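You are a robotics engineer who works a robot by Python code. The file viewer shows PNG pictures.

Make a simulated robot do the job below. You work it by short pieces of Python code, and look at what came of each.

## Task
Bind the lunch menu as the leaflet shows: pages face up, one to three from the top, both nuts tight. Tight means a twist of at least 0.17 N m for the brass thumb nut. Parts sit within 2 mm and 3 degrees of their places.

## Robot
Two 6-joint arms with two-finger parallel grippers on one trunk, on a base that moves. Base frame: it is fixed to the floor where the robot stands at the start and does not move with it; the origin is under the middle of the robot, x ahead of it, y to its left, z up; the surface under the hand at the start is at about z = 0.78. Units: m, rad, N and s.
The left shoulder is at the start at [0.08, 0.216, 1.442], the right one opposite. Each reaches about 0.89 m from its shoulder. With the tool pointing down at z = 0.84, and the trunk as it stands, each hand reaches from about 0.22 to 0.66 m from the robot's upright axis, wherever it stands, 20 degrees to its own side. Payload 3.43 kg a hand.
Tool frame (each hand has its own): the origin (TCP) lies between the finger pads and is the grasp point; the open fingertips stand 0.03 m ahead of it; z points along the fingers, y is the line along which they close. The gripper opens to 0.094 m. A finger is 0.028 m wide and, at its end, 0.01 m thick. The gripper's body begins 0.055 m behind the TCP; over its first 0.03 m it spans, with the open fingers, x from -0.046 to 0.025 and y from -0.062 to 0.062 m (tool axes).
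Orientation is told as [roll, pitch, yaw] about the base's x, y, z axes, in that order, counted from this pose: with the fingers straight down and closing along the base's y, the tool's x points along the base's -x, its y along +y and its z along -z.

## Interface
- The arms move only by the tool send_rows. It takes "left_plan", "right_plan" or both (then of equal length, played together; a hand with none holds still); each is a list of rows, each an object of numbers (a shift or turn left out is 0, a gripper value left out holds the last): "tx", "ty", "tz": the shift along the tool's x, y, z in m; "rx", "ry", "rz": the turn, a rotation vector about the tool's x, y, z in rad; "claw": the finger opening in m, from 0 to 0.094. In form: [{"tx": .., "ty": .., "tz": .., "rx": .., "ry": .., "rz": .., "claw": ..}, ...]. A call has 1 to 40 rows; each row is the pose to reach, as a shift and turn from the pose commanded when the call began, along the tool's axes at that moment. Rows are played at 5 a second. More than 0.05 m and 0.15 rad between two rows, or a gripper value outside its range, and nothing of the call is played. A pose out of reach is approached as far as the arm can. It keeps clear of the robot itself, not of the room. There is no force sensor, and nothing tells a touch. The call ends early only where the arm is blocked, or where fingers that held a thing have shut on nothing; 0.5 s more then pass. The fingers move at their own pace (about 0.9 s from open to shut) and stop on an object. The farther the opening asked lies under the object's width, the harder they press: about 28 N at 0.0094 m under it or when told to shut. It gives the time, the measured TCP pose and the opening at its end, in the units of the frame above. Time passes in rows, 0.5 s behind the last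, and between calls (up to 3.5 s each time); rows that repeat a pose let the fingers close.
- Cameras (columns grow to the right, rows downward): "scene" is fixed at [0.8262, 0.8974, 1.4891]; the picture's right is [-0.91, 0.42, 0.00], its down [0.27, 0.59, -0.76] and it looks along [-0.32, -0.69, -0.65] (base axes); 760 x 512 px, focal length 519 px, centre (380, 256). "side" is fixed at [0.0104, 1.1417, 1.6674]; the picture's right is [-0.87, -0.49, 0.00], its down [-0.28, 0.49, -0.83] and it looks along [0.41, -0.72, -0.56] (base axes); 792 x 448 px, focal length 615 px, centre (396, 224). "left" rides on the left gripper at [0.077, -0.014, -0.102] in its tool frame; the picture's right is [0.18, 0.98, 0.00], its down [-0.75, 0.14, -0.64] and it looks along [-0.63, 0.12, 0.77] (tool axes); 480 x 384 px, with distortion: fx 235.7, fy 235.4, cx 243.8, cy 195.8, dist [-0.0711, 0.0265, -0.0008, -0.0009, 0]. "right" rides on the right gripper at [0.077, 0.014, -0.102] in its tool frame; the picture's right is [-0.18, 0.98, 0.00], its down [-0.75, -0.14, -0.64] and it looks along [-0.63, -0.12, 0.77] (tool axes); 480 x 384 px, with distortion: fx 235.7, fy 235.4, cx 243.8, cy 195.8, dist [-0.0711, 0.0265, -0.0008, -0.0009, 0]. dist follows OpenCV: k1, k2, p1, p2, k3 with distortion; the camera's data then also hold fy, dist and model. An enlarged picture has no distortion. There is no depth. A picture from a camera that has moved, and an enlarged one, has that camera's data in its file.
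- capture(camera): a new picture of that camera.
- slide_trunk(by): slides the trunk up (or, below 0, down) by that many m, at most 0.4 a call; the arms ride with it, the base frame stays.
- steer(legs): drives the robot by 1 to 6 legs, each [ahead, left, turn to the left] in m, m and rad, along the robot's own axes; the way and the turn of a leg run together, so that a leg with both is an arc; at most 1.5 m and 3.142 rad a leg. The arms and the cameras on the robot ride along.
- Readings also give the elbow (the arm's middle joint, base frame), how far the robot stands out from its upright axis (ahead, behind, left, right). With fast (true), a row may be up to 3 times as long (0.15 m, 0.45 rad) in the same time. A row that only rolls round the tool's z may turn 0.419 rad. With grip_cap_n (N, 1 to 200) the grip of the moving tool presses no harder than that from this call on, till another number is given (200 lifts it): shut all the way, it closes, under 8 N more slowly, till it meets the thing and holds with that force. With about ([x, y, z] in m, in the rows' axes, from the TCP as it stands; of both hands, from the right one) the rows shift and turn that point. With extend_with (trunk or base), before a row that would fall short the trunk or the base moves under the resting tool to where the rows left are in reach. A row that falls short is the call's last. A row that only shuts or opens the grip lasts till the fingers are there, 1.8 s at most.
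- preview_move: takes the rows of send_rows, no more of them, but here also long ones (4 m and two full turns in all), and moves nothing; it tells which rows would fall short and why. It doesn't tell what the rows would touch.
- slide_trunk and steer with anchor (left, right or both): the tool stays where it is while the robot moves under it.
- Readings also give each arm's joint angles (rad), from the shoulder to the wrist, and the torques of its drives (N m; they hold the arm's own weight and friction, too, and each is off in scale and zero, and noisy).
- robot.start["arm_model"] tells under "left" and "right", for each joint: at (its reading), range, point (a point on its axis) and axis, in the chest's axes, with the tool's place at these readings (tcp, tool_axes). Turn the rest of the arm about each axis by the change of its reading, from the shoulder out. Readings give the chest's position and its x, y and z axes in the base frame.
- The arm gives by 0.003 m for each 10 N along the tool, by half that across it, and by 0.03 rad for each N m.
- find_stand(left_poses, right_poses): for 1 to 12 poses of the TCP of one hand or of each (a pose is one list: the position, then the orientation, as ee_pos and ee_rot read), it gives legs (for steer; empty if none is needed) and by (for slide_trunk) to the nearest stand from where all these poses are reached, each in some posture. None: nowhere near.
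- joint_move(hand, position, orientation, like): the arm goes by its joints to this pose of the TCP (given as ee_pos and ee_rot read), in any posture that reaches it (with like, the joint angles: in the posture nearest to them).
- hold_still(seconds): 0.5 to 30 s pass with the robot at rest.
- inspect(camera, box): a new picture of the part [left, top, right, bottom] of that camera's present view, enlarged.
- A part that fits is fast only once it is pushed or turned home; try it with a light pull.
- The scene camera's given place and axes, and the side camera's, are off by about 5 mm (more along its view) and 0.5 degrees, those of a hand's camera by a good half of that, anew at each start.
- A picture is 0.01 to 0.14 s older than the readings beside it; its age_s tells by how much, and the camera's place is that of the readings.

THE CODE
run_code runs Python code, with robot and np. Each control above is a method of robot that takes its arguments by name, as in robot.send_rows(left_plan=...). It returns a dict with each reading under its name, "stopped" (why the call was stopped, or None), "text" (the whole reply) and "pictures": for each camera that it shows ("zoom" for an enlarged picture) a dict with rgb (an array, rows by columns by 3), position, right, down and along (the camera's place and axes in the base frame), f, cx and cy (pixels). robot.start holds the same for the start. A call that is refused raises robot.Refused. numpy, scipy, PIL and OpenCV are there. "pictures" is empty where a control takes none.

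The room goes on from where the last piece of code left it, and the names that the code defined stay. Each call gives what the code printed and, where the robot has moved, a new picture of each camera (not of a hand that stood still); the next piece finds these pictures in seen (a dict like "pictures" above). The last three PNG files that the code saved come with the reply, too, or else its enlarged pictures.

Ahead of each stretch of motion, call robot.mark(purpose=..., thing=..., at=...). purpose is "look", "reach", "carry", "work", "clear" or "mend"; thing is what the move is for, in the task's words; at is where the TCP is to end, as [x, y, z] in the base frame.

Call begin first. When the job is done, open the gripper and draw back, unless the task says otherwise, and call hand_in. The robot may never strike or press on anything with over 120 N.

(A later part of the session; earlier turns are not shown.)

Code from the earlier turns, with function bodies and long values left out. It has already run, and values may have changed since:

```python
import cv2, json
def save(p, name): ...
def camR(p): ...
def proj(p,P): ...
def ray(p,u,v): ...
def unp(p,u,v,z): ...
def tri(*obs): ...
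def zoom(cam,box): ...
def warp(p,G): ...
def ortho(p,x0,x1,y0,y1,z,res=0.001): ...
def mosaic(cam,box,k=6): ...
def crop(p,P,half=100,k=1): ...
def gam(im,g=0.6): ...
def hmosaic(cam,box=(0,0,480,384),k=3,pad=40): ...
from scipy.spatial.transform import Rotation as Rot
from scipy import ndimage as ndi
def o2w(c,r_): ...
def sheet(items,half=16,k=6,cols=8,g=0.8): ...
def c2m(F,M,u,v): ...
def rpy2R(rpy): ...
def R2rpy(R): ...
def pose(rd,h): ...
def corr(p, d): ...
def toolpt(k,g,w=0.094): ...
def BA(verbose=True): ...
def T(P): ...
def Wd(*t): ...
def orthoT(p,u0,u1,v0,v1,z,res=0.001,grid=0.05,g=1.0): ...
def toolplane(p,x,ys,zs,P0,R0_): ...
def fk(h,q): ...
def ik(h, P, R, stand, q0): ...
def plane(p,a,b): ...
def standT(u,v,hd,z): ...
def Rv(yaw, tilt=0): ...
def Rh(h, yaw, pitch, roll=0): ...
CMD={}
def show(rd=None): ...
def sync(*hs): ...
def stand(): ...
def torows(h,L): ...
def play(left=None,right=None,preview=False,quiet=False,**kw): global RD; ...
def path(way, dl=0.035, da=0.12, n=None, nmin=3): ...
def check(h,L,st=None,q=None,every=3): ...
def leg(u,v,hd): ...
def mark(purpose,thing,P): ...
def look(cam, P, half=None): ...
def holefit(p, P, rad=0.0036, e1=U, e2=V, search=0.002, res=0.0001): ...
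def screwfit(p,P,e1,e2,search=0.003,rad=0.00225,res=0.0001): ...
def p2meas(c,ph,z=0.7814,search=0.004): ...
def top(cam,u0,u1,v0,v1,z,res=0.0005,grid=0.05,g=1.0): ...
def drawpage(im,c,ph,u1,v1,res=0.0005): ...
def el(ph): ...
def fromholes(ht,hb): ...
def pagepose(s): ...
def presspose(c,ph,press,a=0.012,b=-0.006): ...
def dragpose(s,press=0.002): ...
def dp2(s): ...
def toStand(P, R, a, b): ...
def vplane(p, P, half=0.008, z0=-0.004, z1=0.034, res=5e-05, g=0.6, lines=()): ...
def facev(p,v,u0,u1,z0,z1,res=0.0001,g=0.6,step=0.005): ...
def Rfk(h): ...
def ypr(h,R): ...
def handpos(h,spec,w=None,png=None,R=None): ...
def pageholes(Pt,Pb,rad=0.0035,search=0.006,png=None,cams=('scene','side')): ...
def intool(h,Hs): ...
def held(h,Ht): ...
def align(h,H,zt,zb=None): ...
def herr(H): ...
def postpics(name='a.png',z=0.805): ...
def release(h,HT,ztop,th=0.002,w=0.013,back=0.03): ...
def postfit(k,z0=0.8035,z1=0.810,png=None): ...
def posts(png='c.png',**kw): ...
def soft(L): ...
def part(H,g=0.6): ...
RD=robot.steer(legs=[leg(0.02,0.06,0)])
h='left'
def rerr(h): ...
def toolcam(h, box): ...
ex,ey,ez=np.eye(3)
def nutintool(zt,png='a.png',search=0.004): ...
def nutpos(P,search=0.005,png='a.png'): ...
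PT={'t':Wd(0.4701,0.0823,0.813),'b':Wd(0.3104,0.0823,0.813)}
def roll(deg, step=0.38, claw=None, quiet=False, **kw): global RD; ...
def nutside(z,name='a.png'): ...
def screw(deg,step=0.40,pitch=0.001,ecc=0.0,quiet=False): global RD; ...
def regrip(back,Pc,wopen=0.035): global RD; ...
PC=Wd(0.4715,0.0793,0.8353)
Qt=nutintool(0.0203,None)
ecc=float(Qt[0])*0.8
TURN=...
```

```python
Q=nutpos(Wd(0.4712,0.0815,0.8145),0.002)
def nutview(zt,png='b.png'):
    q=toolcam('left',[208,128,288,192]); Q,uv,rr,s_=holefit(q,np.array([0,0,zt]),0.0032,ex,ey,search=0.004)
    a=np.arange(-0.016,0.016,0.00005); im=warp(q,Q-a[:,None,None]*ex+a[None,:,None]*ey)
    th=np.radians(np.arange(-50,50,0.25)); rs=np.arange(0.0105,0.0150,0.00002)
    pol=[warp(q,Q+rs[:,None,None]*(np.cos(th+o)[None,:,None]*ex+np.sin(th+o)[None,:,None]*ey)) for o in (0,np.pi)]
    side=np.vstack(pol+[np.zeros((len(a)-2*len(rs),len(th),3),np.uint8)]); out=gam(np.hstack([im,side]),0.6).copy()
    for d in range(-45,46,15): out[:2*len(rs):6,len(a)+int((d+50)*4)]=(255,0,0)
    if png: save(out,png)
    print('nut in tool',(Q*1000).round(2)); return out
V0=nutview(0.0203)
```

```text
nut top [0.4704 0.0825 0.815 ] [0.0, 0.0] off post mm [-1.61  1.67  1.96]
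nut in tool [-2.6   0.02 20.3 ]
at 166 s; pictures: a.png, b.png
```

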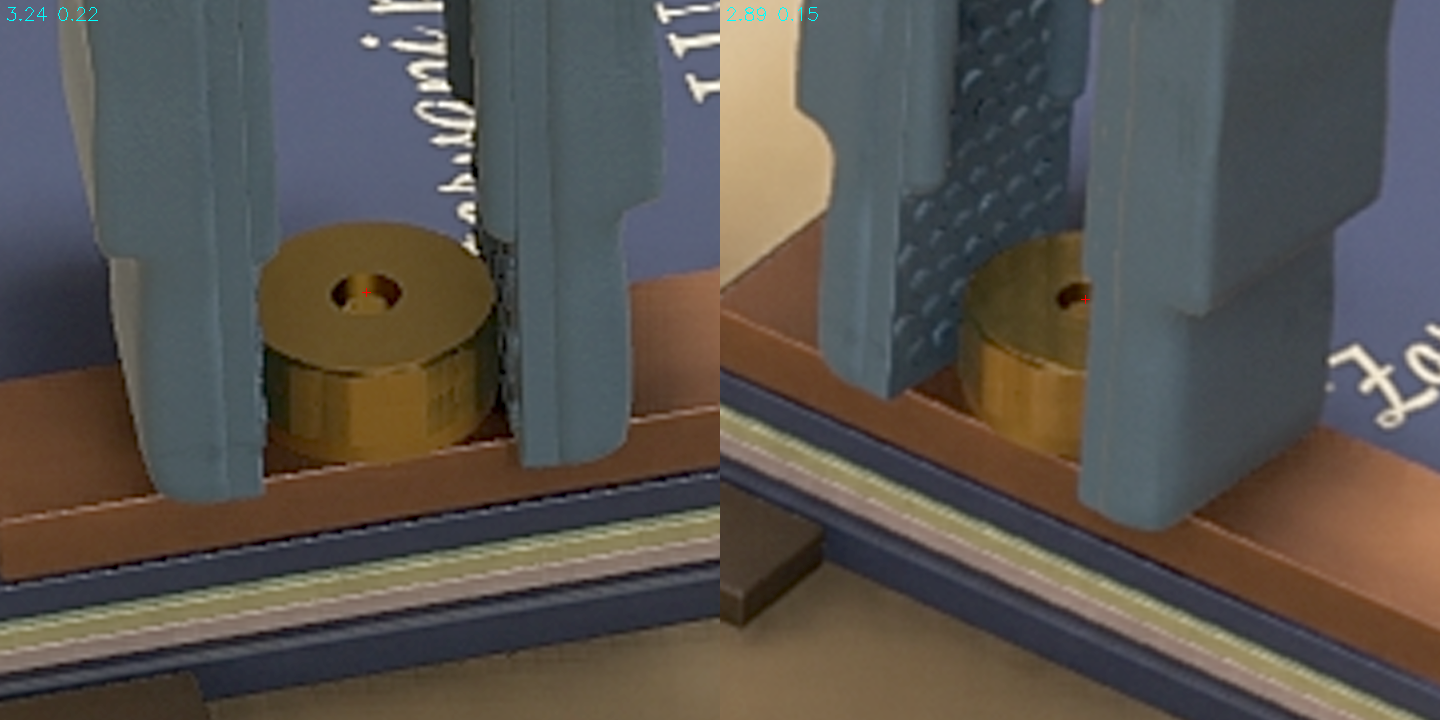

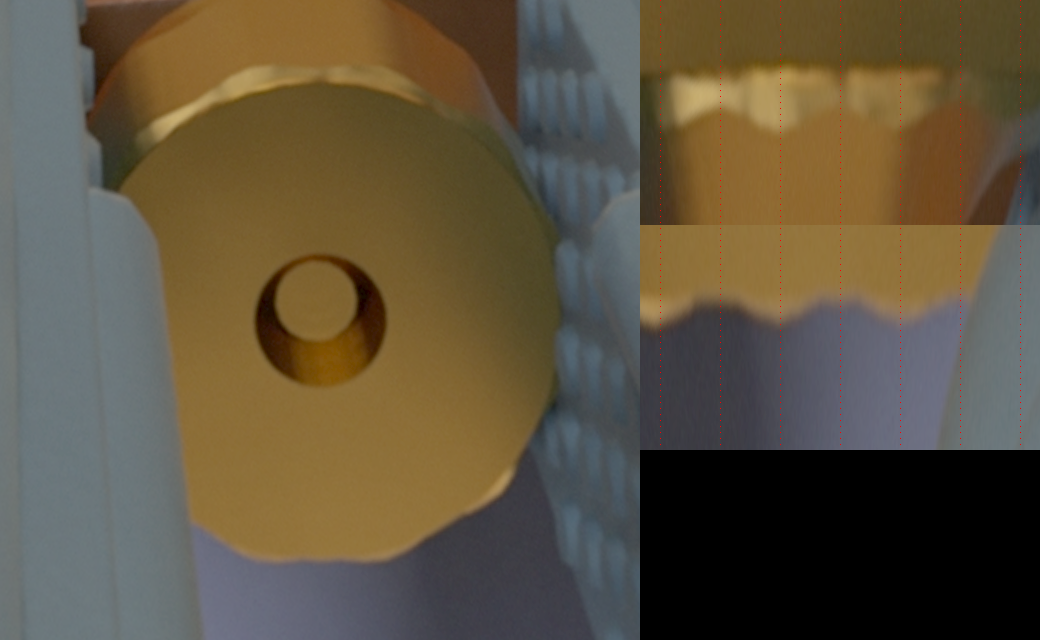

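```python
Vs=[]
for d_ in (30,30,35):
    screw(d_,step=0.3,ecc=-0.002); TURN+=d_; print('turned',TURN); Vs.append(nutview(0.0203,None))
    if abs(RD['left_joint torques'][6]-0.06)>0.16: break
save(cv2.resize(np.vstack(Vs),None,fx=0.7,fy=0.7),'b.png')
```

```text
J7 -1.696 tq [-0.39, 10.02, -0.57, 7.7, 0.14, -0.17, -0.08] w 0.0223 [-1.   1.3 -2.7] cmd z 0.8346
turned 1555
nut in tool [-2.52 -0.01 20.3 ]
J7 -2.213 tq [-1.17, 11.4, -0.47, 8.31, 0.47, 0.04, -0.02] w 0.0231 [ 0.5 -1.8 -0.7] cmd z 0.8345
turned 1585
nut in tool [-2.2  0.  20.3]
J7 -2.827 tq [-0.26, 8.58, 0.07, 7.29, 0.13, -0.16, 0.15] w 0.0224 [-1.2 -3.2 -4.1] cmd z 0.8344
turned 1620
nut in tool [-2.07  0.05 20.3 ]
at 168 s; pictures: scene, left, side, b.png
```

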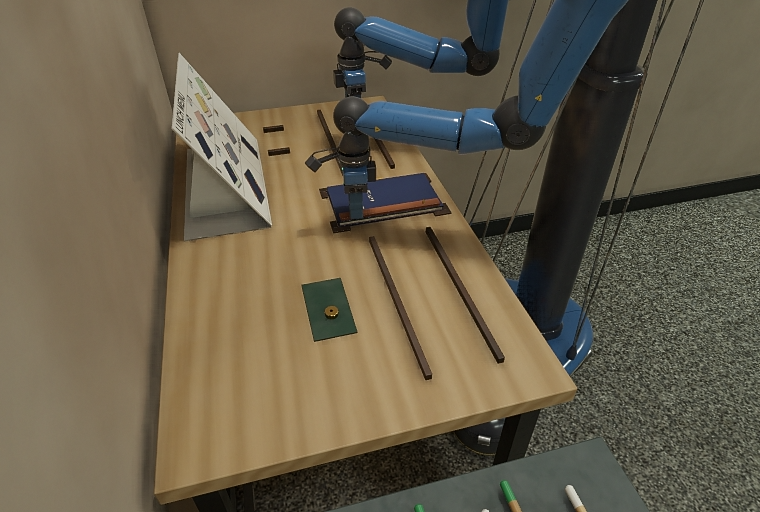

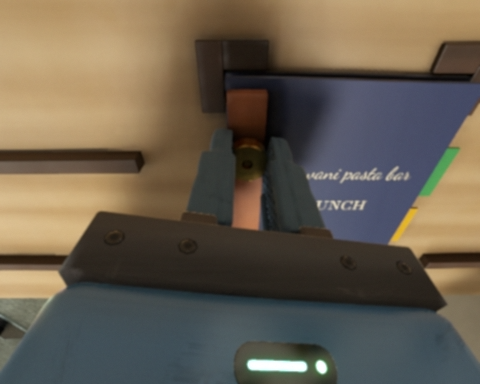

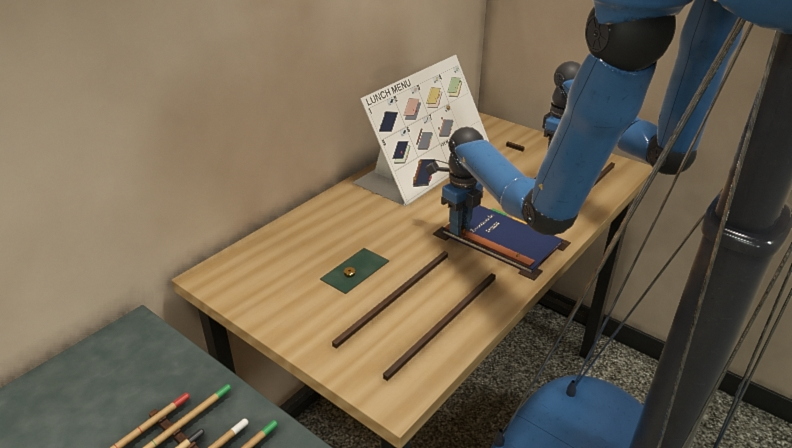

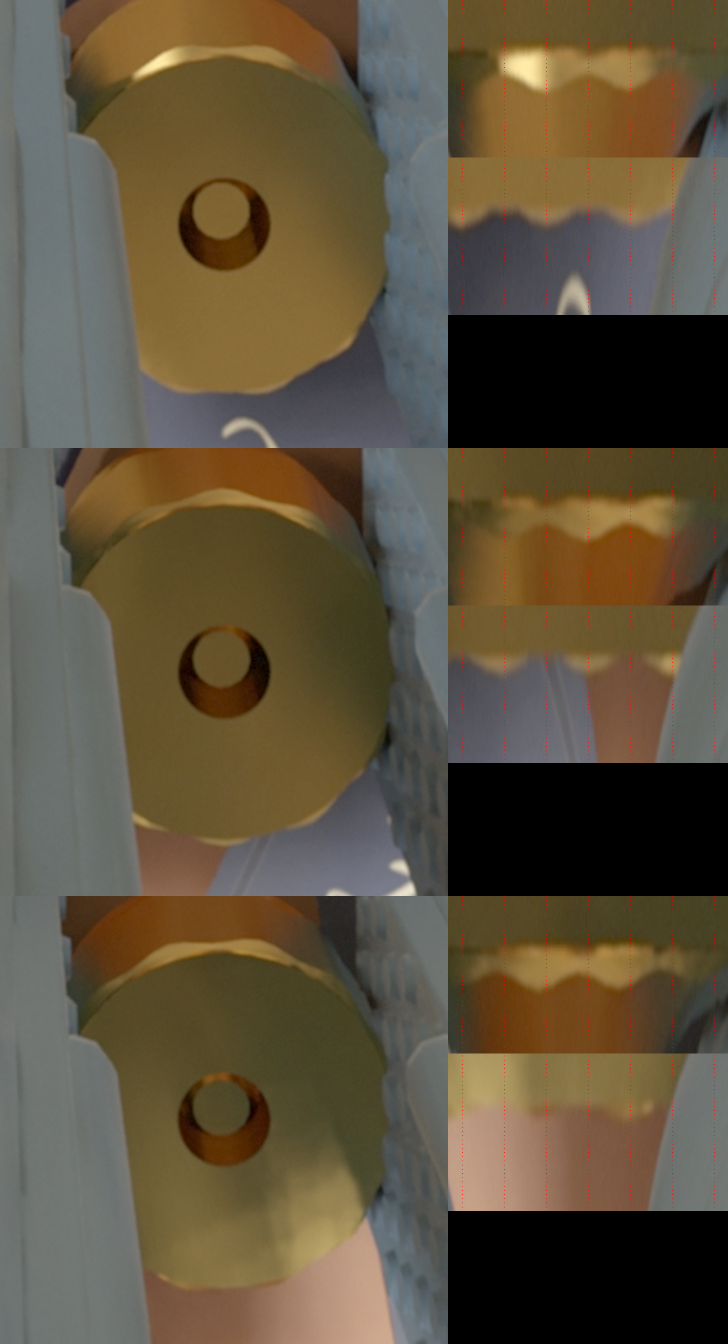

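```python
regrip(152,Wd(0.4709,0.0802,0.8349))
Vs=[nutview(0.0205,None)]
def slowturn(deg,n):
    global RD
    a=np.radians(deg); inc=np.linspace(1,0.15,n); f=np.cumsum(inc)/inc.sum()
    RD=robot.send_rows(left_plan=[{'rz':float(a*x)} for x in f]); P,R=CMD['left']; CMD['left']=(P,R@Rot.from_rotvec([0,0,a]).as_matrix())
    print(RD['stopped'],'J7',RD['left_joint angles'][6],'tq',RD['left_joint torques'],'w',RD['left_gripper_width'],rerr('left'))
slowturn(20,6); Vs.append(nutview(0.0205,None))
save(cv2.resize(np.vstack(Vs),None,fx=0.8,fy=0.8),'b.png')
```

```text
t 173.6 stopped: None | base [0.0219 0.0652] 0.16 chest z 1.4103
left T[0.4709 0.0815 0.8343] w 0.0232 q [-0.49  0.17  0.    1.46 -0.   -1.62 -0.17] tq [-0.09 10.57 -0.32  8.03  0.11  0.    0.06] dP [-0.   1.3 -0.6] dR [-1.8 -1.4 -0.9]
right T[ 0.399  -0.2533  0.9058] w 0.0357 q [ 0.33 -0.1   0.    2.    0.   -1.89 -0.33] tq [-0.96  8.45 -0.45  7.15  0.03  0.19 -0.01] dP [-1.  -3.3  0.8] dR [1.  3.  0.9]
nut in tool [-1.75  0.02 20.5 ]
None J7 -0.524 tq [-0.3, 10.61, -0.34, 7.48, 0.23, -0.02, -0.05] w 0.0218 (array([-1.9, -0.3, -3.1]), array([-2.5,  0.9, -2.9]))
nut in tool [-1.89  0.04 20.5 ]
at 176 s; pictures: scene, left, side, b.png
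```

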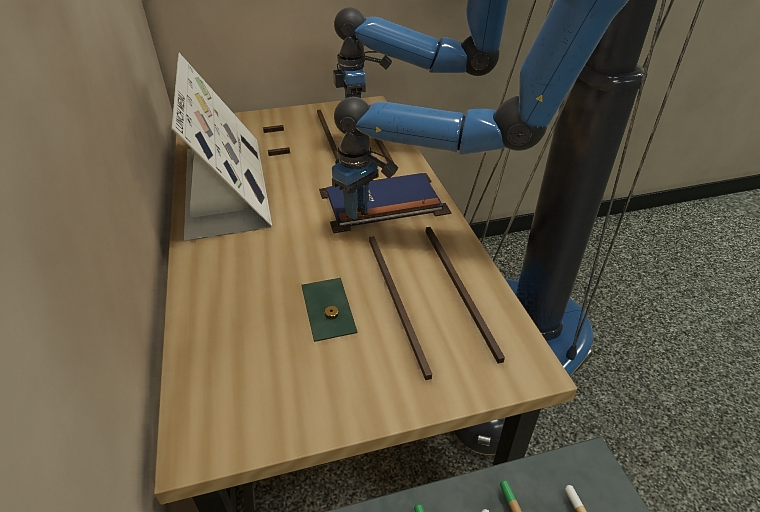

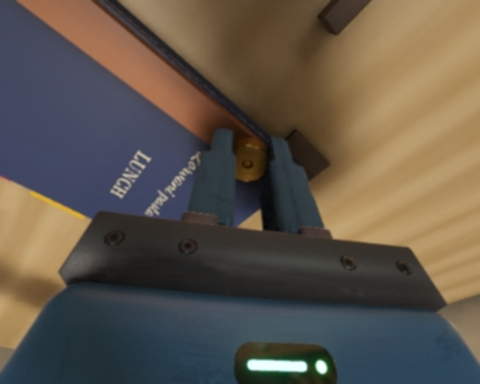

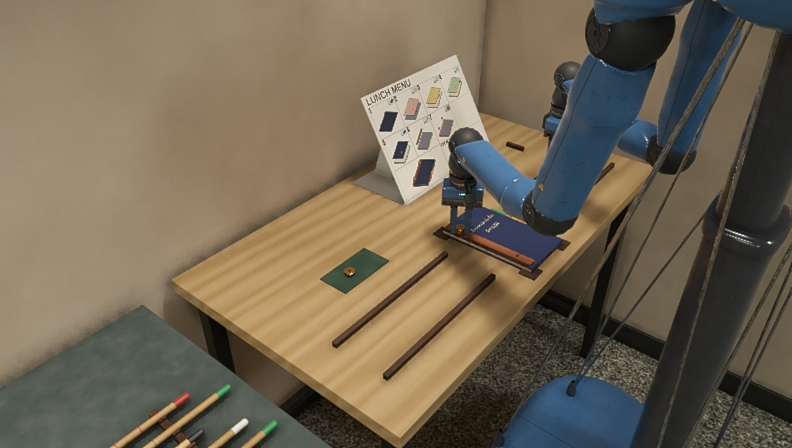

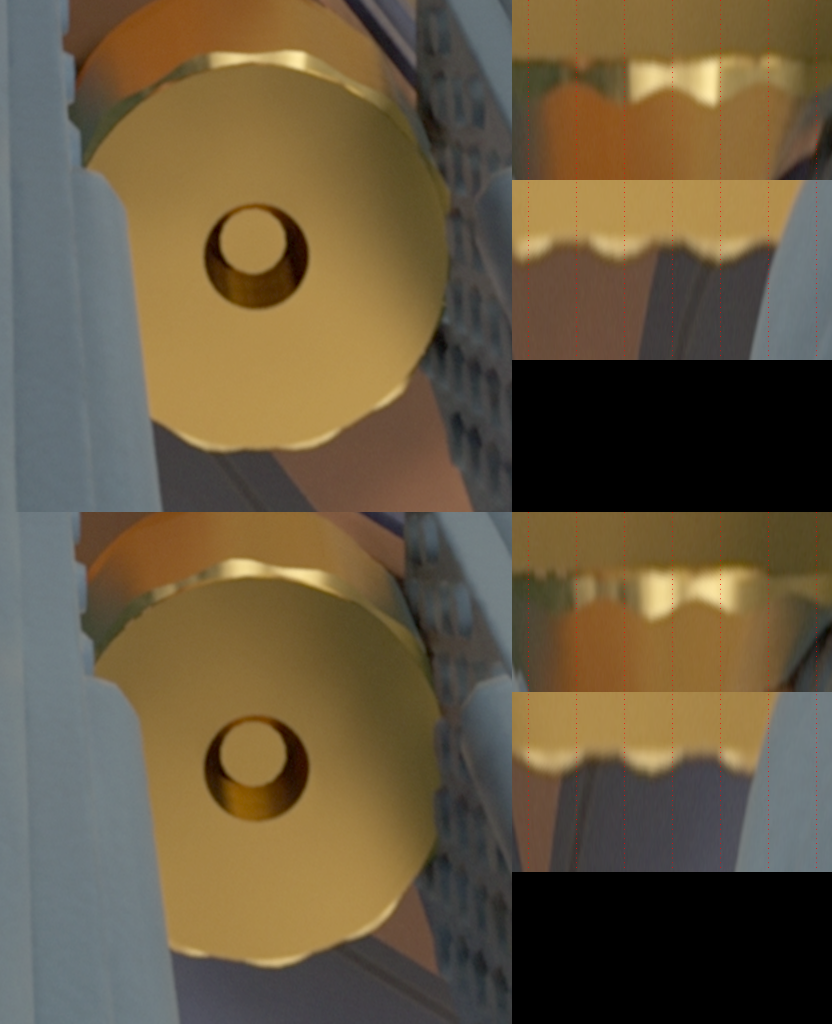

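```python
P,R=CMD[h]
play(left=[(P,R,0.0)],grip_cap_n=200)
Vs=[nutview(0.0205,None)]
slowturn(20,4); Vs.append(nutview(0.0205,None))
save(cv2.resize(np.vstack(Vs),None,fx=0.8,fy=0.8),'b.png')
Q=nutpos(Wd(0.4707,0.082,0.8143),0.002)
```

```text
t 176.1 stopped: None | base [0.0219 0.0653] 0.16 chest z 1.4104
left T[0.4706 0.082  0.8341] w 0.0216 q [-0.49  0.17  0.    1.45  0.   -1.62 -0.52] tq [ 0.15  9.5  -0.29  7.64  0.24  0.13  0.04] dP [-0.3  1.8 -0.8] dR [-0.8  1.9 -2.9]
right T[ 0.3991 -0.2531  0.9059] w 0.0357 q [ 0.33 -0.1   0.    2.    0.   -1.89 -0.33] tq [-1.12  7.56 -0.38  6.83 -0.01  0.18 -0.08] dP [-0.9 -3.1  0.9] dR [1.  3.  0.9]
nut in tool [-1.89  0.03 20.5 ]
None J7 -0.869 tq [-0.63, 10.25, -0.67, 7.92, 0.23, 0.02, -0.11] w 0.0218 (array([-3.5,  0.4,  1.9]), array([-2.4,  2. ,  3.2]))
nut in tool [-1.72  0.05 20.5 ]
nut top [0.4709 0.0813 0.8144] [0.0001, 0.0001] off post mm [-1.07  0.48  1.4 ]
at 177 s; pictures: scene, left, side, b.png, a.png
```

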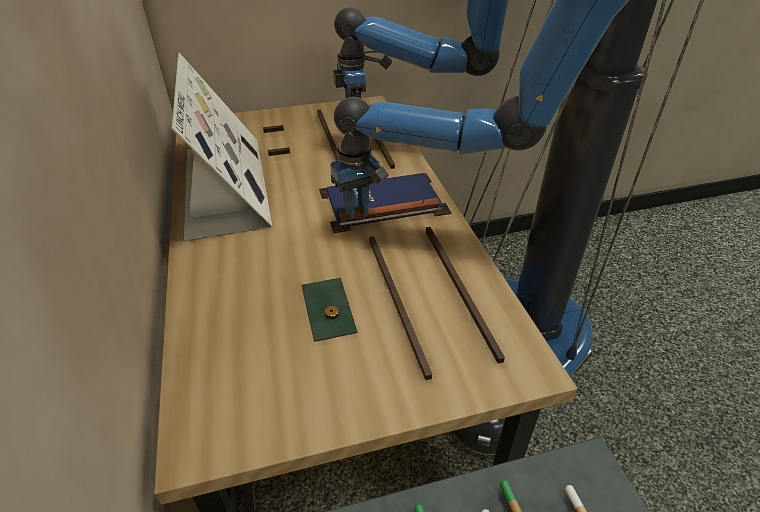

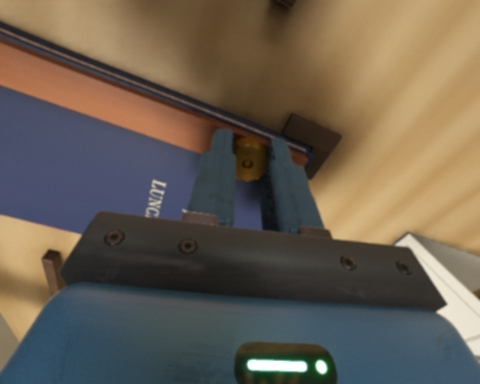

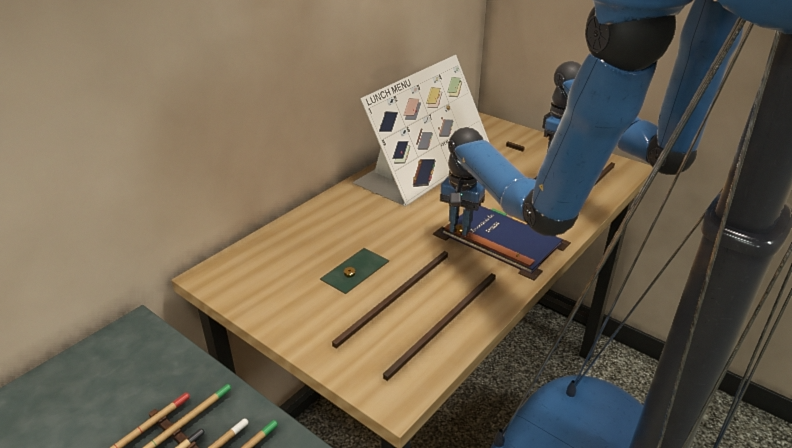

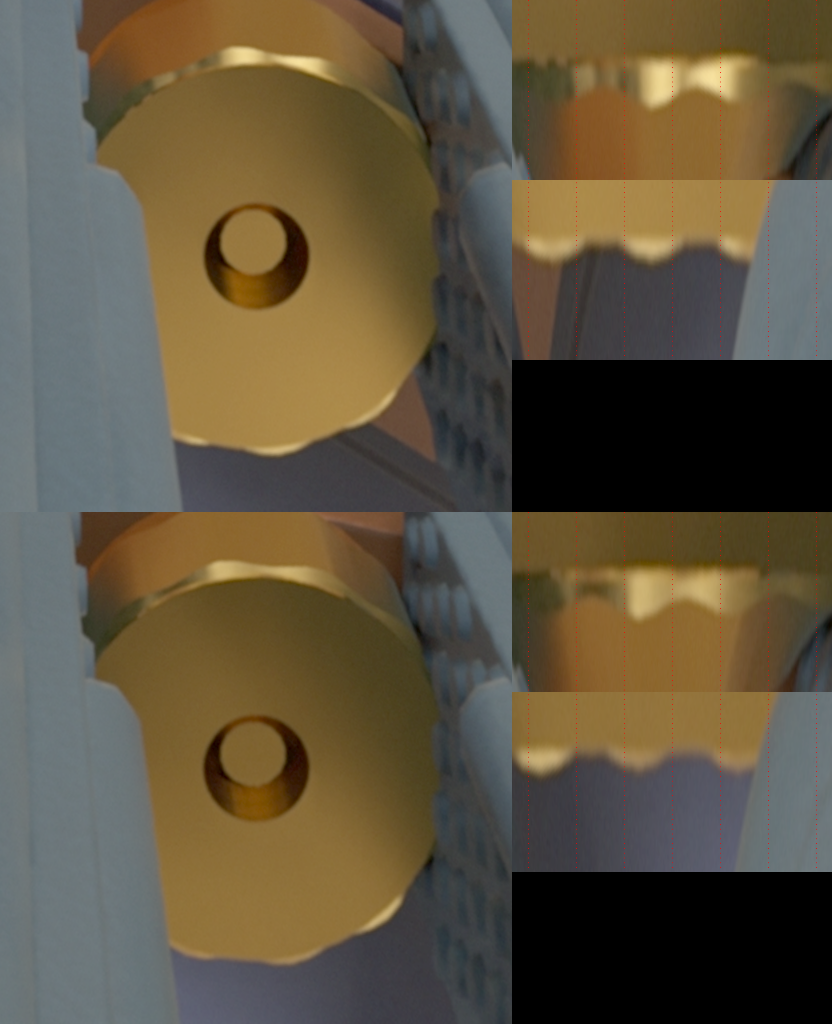

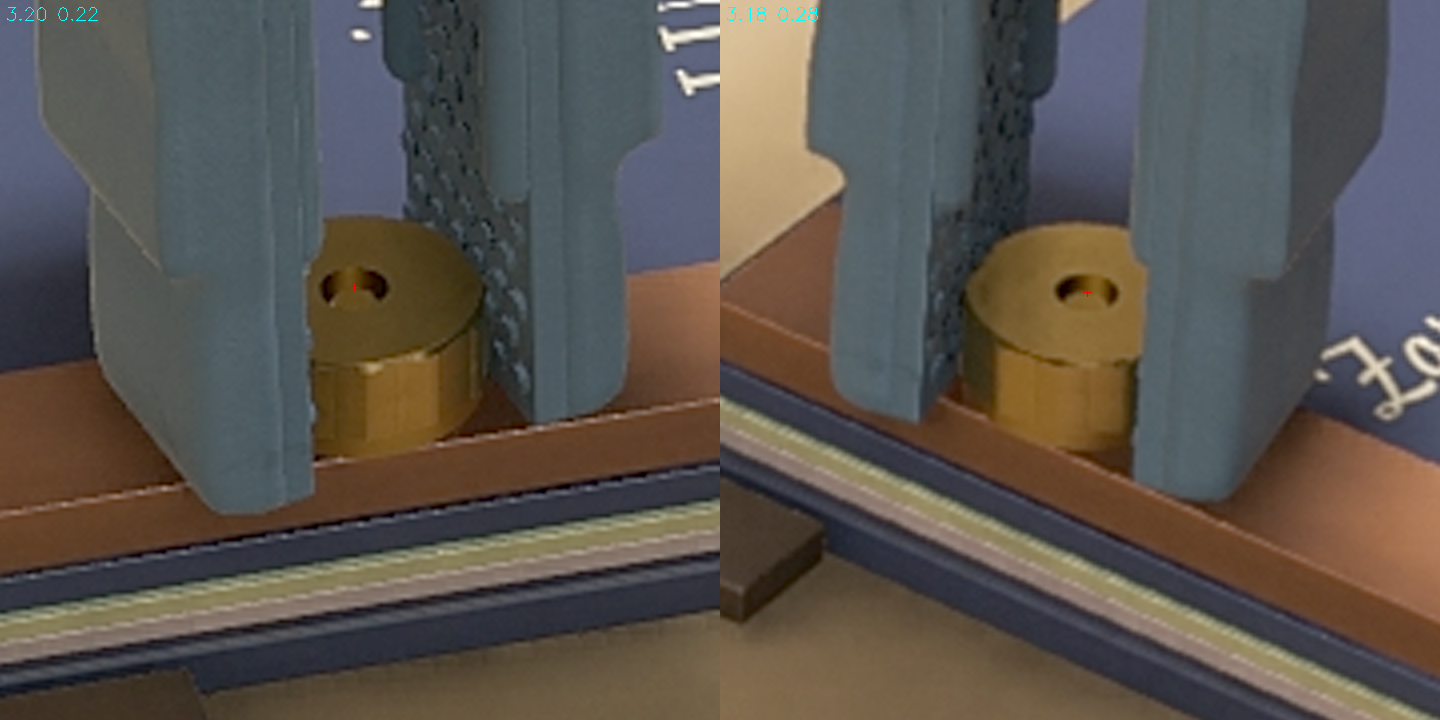

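```python
slowturn(20,4); Vs=[Vs[-1],nutview(0.0205,None)]
save(cv2.resize(np.vstack(Vs),None,fx=0.8,fy=0.8),'b.png')
```

```text
None J7 -1.215 tq [-0.29, 9.45, -0.38, 8.15, -0.13, 0.21, -0.08] w 0.0218 (array([-3.7,  0.6,  4.1]), array([-4. ,  0.3,  4.3]))
nut in tool [-1.52  0.08 20.5 ]
at 178 s; pictures: scene, left, side, b.png
```

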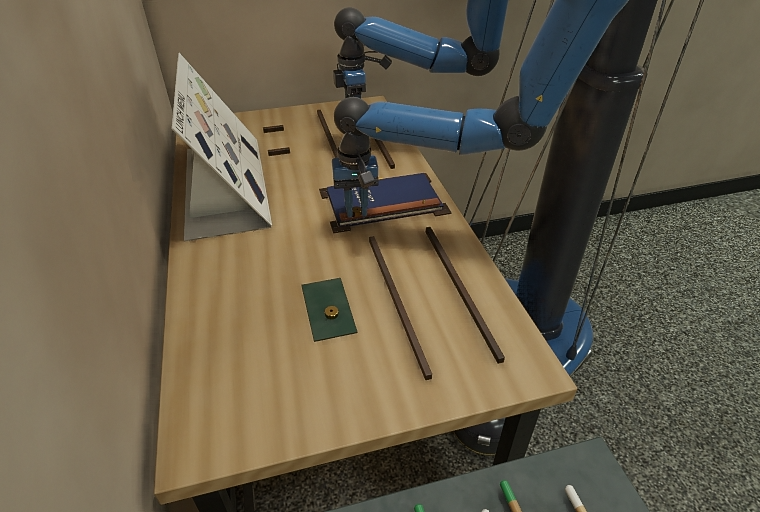

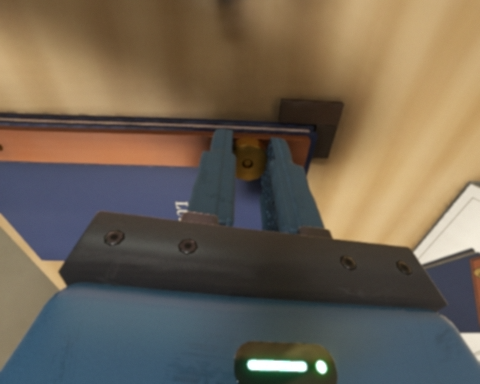

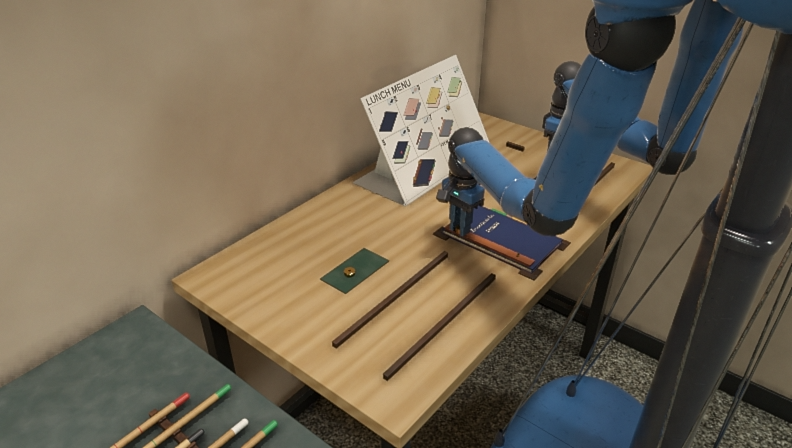

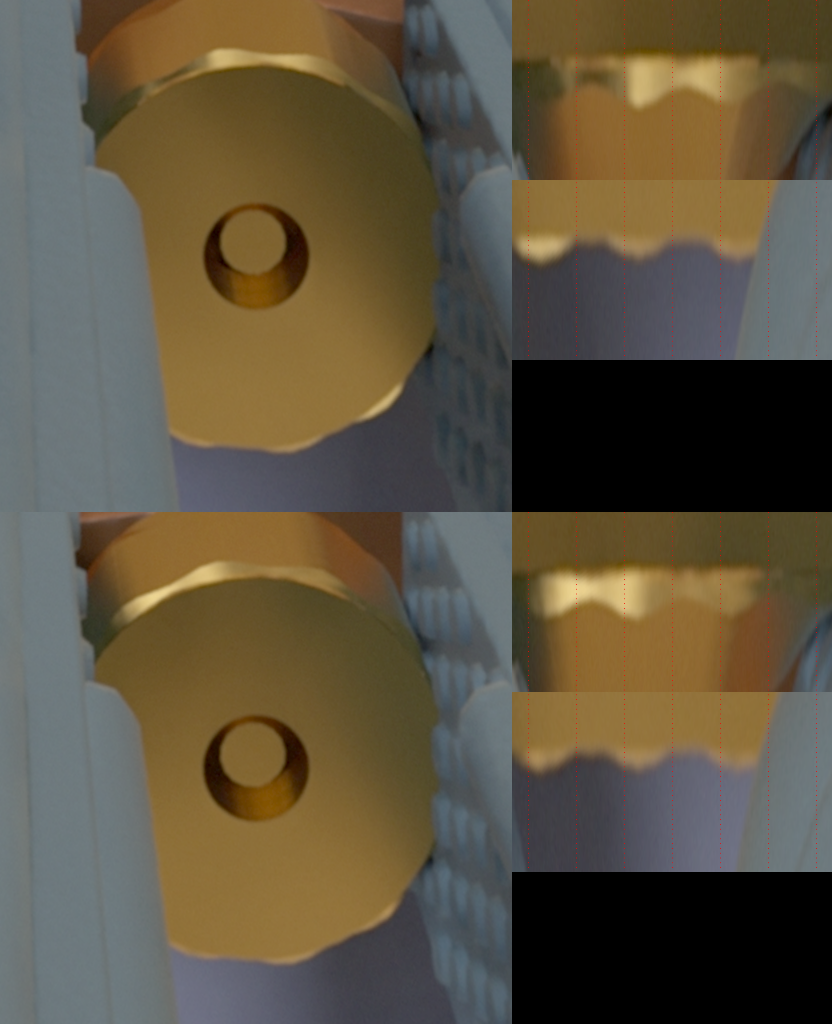

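```python
slowturn(25,4); Vs=[Vs[-1],nutview(0.0205,None)]
save(cv2.resize(np.vstack(Vs),None,fx=0.8,fy=0.8),'b.png')
```

```text
None J7 -1.655 tq [-0.91, 9.29, -0.57, 7.66, 0.29, -0.43, -0.11] w 0.0223 (array([-3.6,  0.8,  1.4]), array([-4.2,  0.2,  2.6]))
nut in tool [-1.92  0.07 20.5 ]
at 180 s; pictures: scene, left, side, b.png
```

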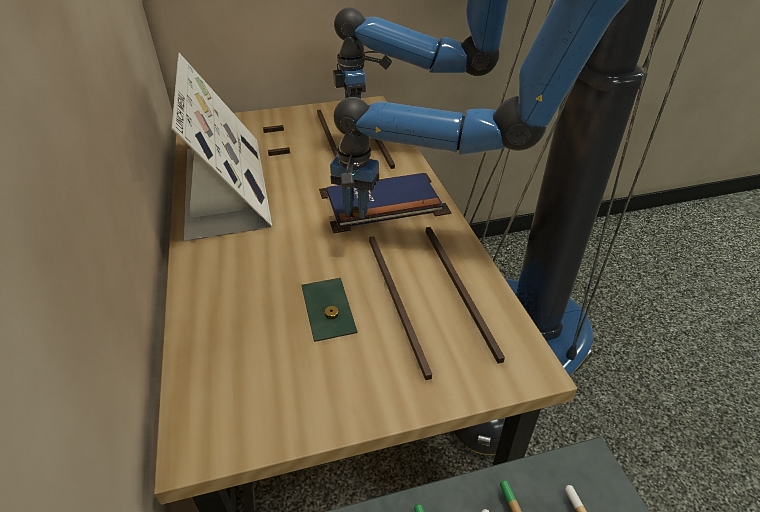

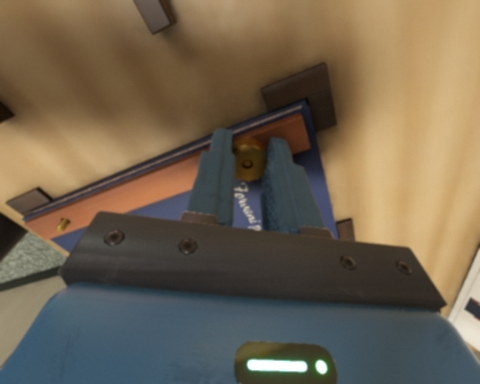

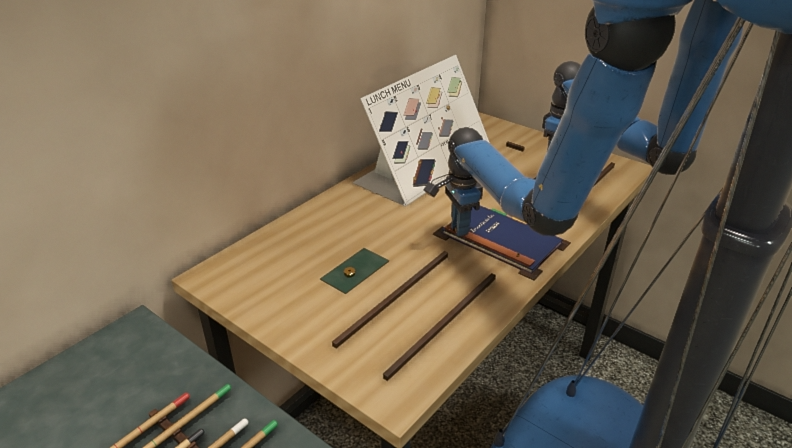

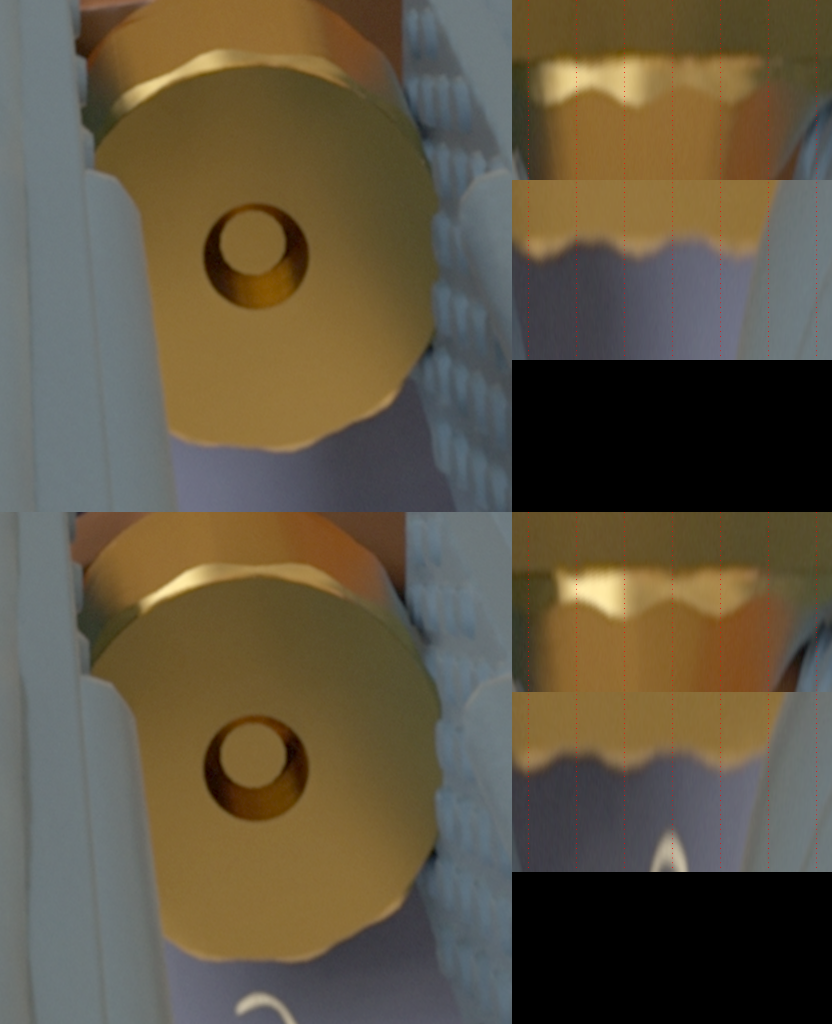

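```python
Vs=[]
for d_ in (24,24):
    slowturn(d_,4); Vs.append(nutview(0.0205,None))
    if RD['left_joint torques'][6]<-0.26: break
save(cv2.resize(np.vstack(Vs),None,fx=0.8,fy=0.8),'b.png')
```

```text
None J7 -2.07 tq [-0.84, 9.85, -0.68, 8.5, 0.7, -0.12, 0.01] w 0.0222 (array([ 0.4, -1.7,  0.6]), array([ 1. , -2.8,  0.5]))
nut in tool [-1.34  0.03 20.5 ]
None J7 -2.491 tq [-0.24, 10.81, -0.42, 9.01, -0.19, -0.07, -0.01] w 0.0222 (array([-0.1, -3.3, -1.7]), array([ 1.3, -1.5, -0.8]))
nut in tool [-1.33  0.01 20.5 ]
at 182 s; pictures: scene, left, side, b.png
```

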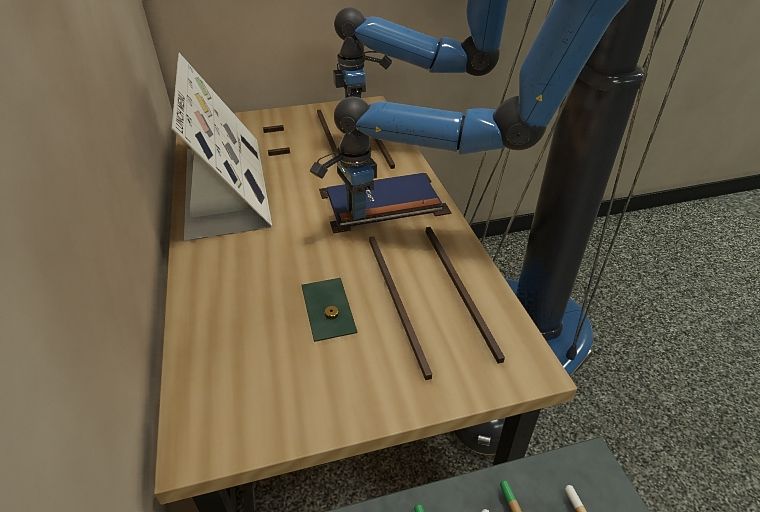

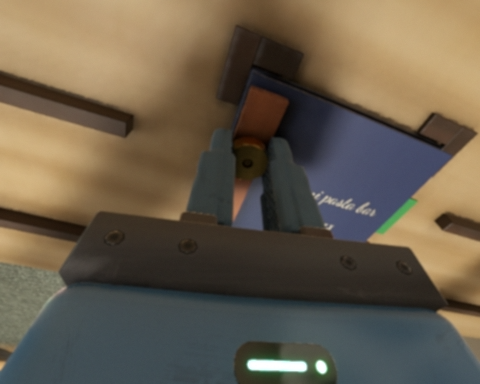

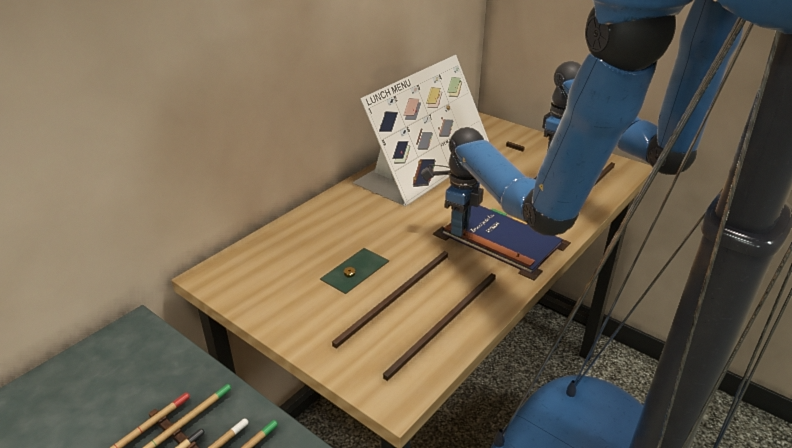

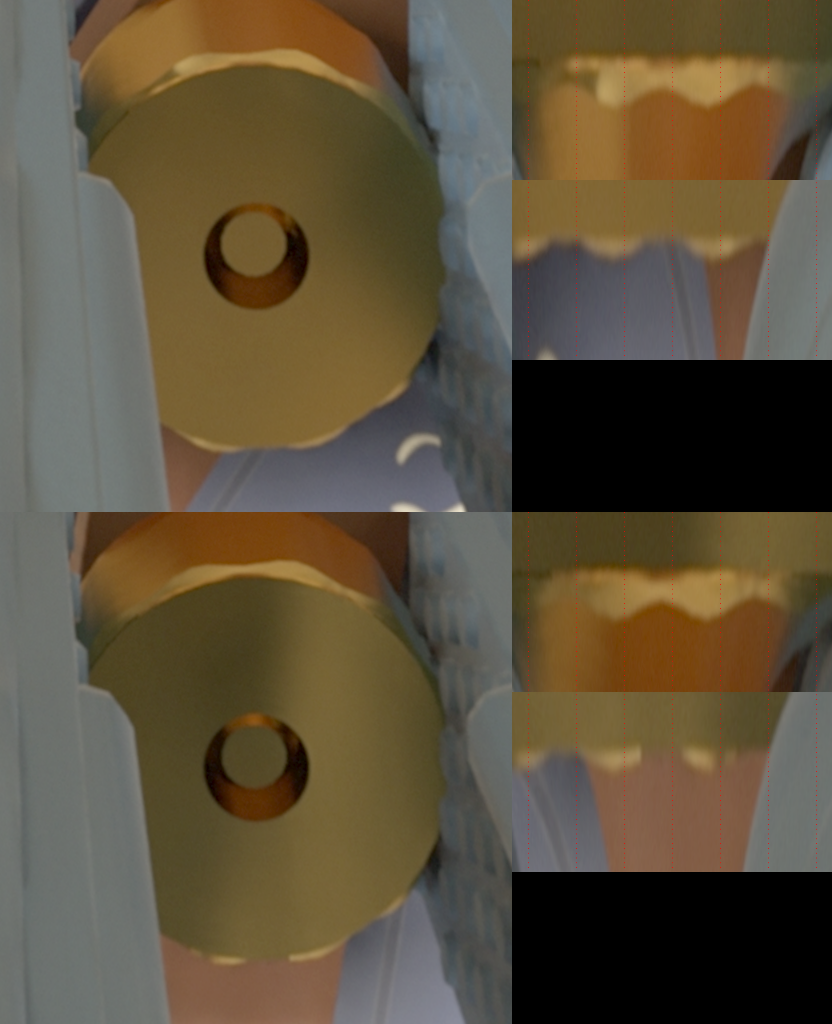

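```python
regrip(273.5,Wd(0.4711,0.0798,0.8345))
Vs=[nutview(0.0205)]
Q=nutpos(Wd(0.471,0.0815,0.814),0.002)
```

```text
t 186.6 stopped: None | base [0.0219 0.0653] 0.16 chest z 1.4105
left T[0.4713 0.081  0.8327] w 0.0222 q [-0.49  0.17  0.    1.45  0.   -1.62  2.29] tq [-0.39  9.36 -0.46  6.88  0.22 -0.07 -0.01] dP [ 0.2  1.2 -1.8] dR [-4.6  2.5  4.9]
right T[ 0.399  -0.2531  0.9059] w 0.0357 q [ 0.33 -0.1   0.    2.    0.   -1.89 -0.33] tq [-0.54  8.01 -0.84  6.97 -0.05  0.16 -0.01] dP [-1.  -3.1  0.9] dR [1.  3.  0.9]
nut in tool [-0.16  0.04 20.5 ]
nut top [0.471  0.0807 0.814 ] [0.0, 0.0] off post mm [-0.97 -0.05  1.03]
at 187 s; pictures: scene, left, side, b.png, a.png
```

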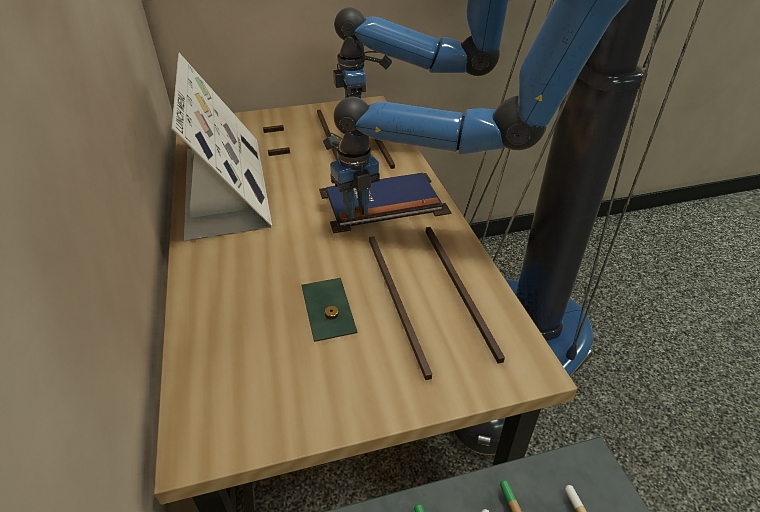

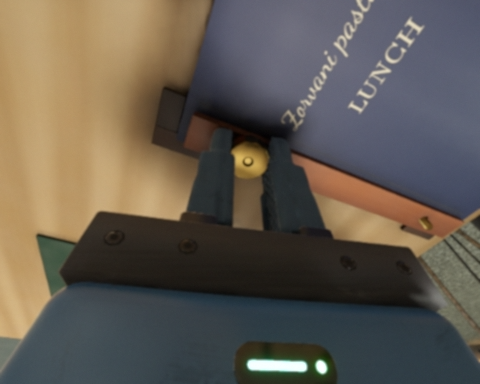

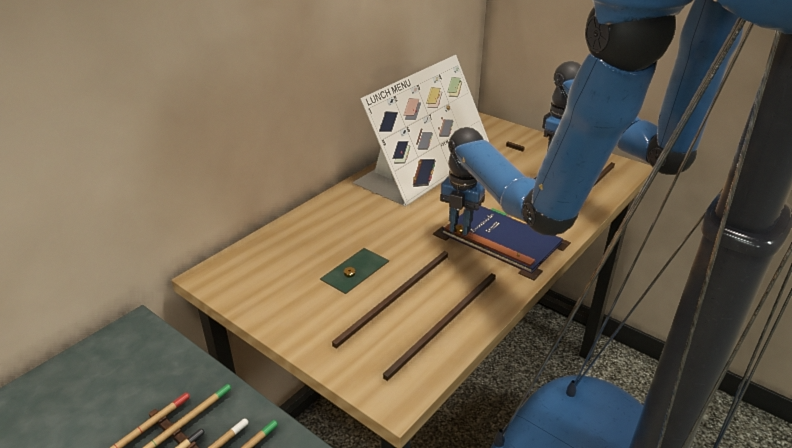

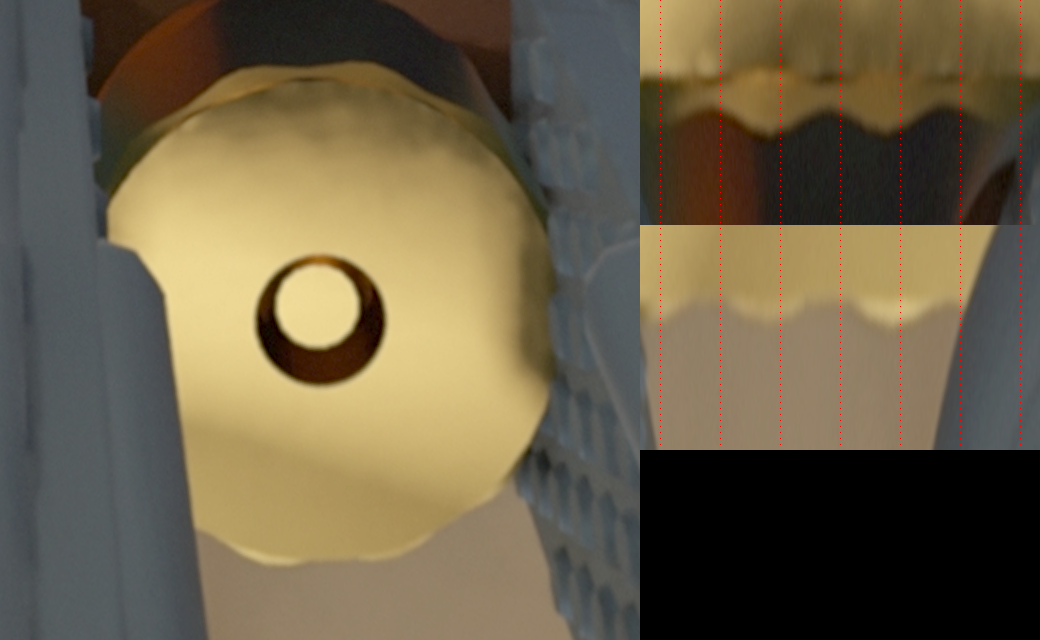

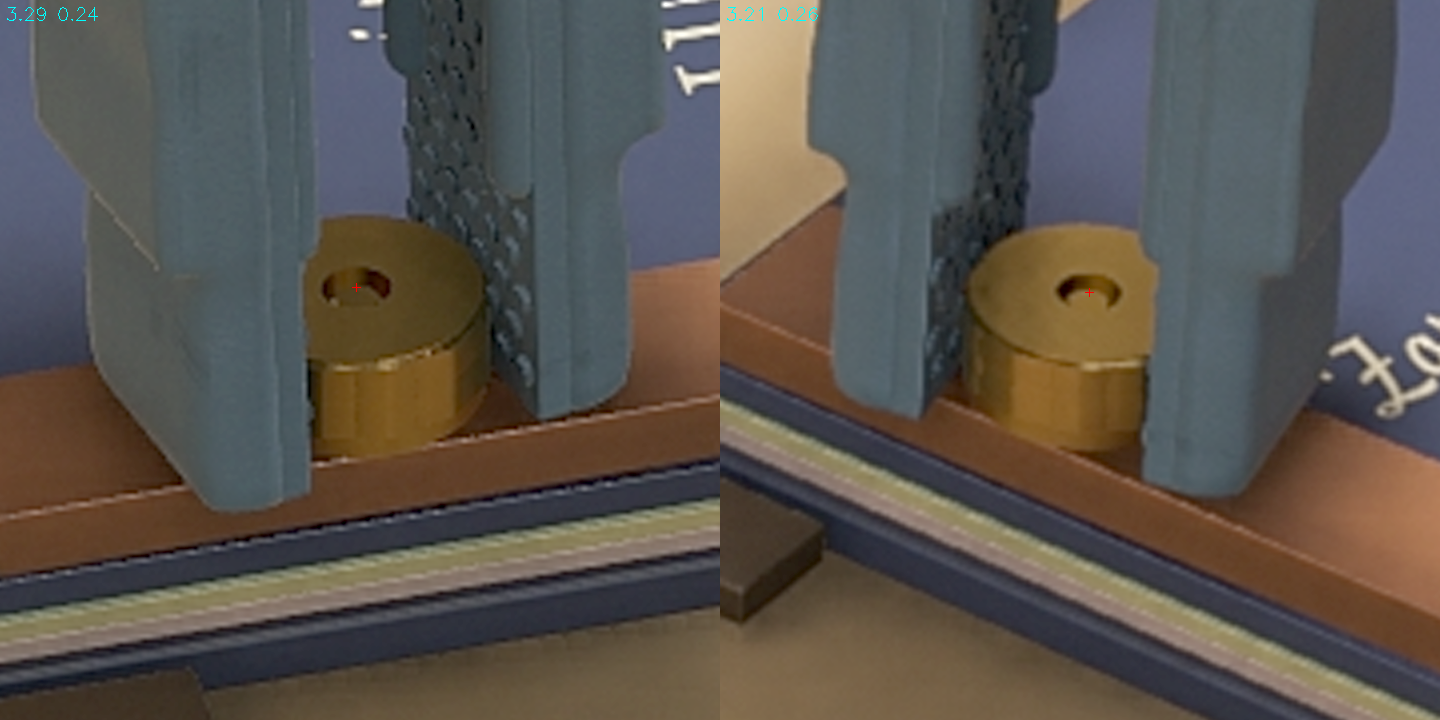

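```python
def nutangle(zt=0.0205):
    q=toolcam('left',[208,128,288,192]); Q,uv,rr,s_=holefit(q,np.array([0,0,zt]),0.0032,ex,ey,search=0.004)
    dg=np.arange(-42,30,0.5); th=np.radians(dg); rs=np.arange(0.0110,0.0135,0.00002)
    pol=warp(q,Q+rs[:,None,None]*(np.cos(th+np.pi)[None,:,None]*ex+np.sin(th+np.pi)[None,:,None]*ey)).astype(float)
    g=np.linalg.norm(ndi.gaussian_filter1d(ndi.gaussian_filter1d(pol,1,axis=1),3,axis=0,order=1),axis=2); g/=g.max(0)
    best=max((ndi.map_coordinates(g,[(r0-0.0002*np.cos(np.radians(12*(dg-ph)))-rs[0])/0.00002,np.arange(len(dg))],order=1).mean(),ph,r0) for ph in np.arange(-15,15,0.5) for r0 in np.arange(0.0119,0.0126,0.00003))
    return best[1],round(best[0],2),(Q*1000).round(2)
A=nutangle(); print(A); Vs=[]
def tighten(nmax,d_=25):
    global A
    for i in range(nmax):
        if RD['left_joint angles'][6]-np.radians(d_)<-2.96: print('end of stroke'); break
        slowturn(d_,3); B=nutangle(); slip=(A[0]-B[0]+3)%30-3; A=B; print('   angle',B,'slip',slip)
        if slip>d_*0.75 or RD['left_joint torques'][6]<-0.3: break
tighten(5)
nutview(0.0205)
```

```text
(np.float64(-2.5), np.float64(0.95), array([-0.16,  0.04, 20.5 ]))
None J7 1.845 tq [0.17, 10.57, -0.04, 7.07, -0.01, 0.01, 0.03] w 0.0229 (array([-3.4,  1.5,  1. ]), array([-3.5,  2.4,  1.2]))
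   angle (np.float64(11.5), np.float64(0.97), array([ 0.75,  0.04, 20.5 ])) slip 16.0
None J7 1.412 tq [-0.28, 9.8, -0.56, 8.26, 0.53, 0.1, -0.06] w 0.0213 (array([-3. ,  1.5,  4.4]), array([-2.6,  4.2,  3.6]))
   angle (np.float64(-9.0), np.float64(0.91), array([ 0.06,  0.06, 20.5 ])) slip 20.5
nut in tool [ 0.06  0.06 20.5 ]
at 188 s; pictures: scene, left, side, b.png
```

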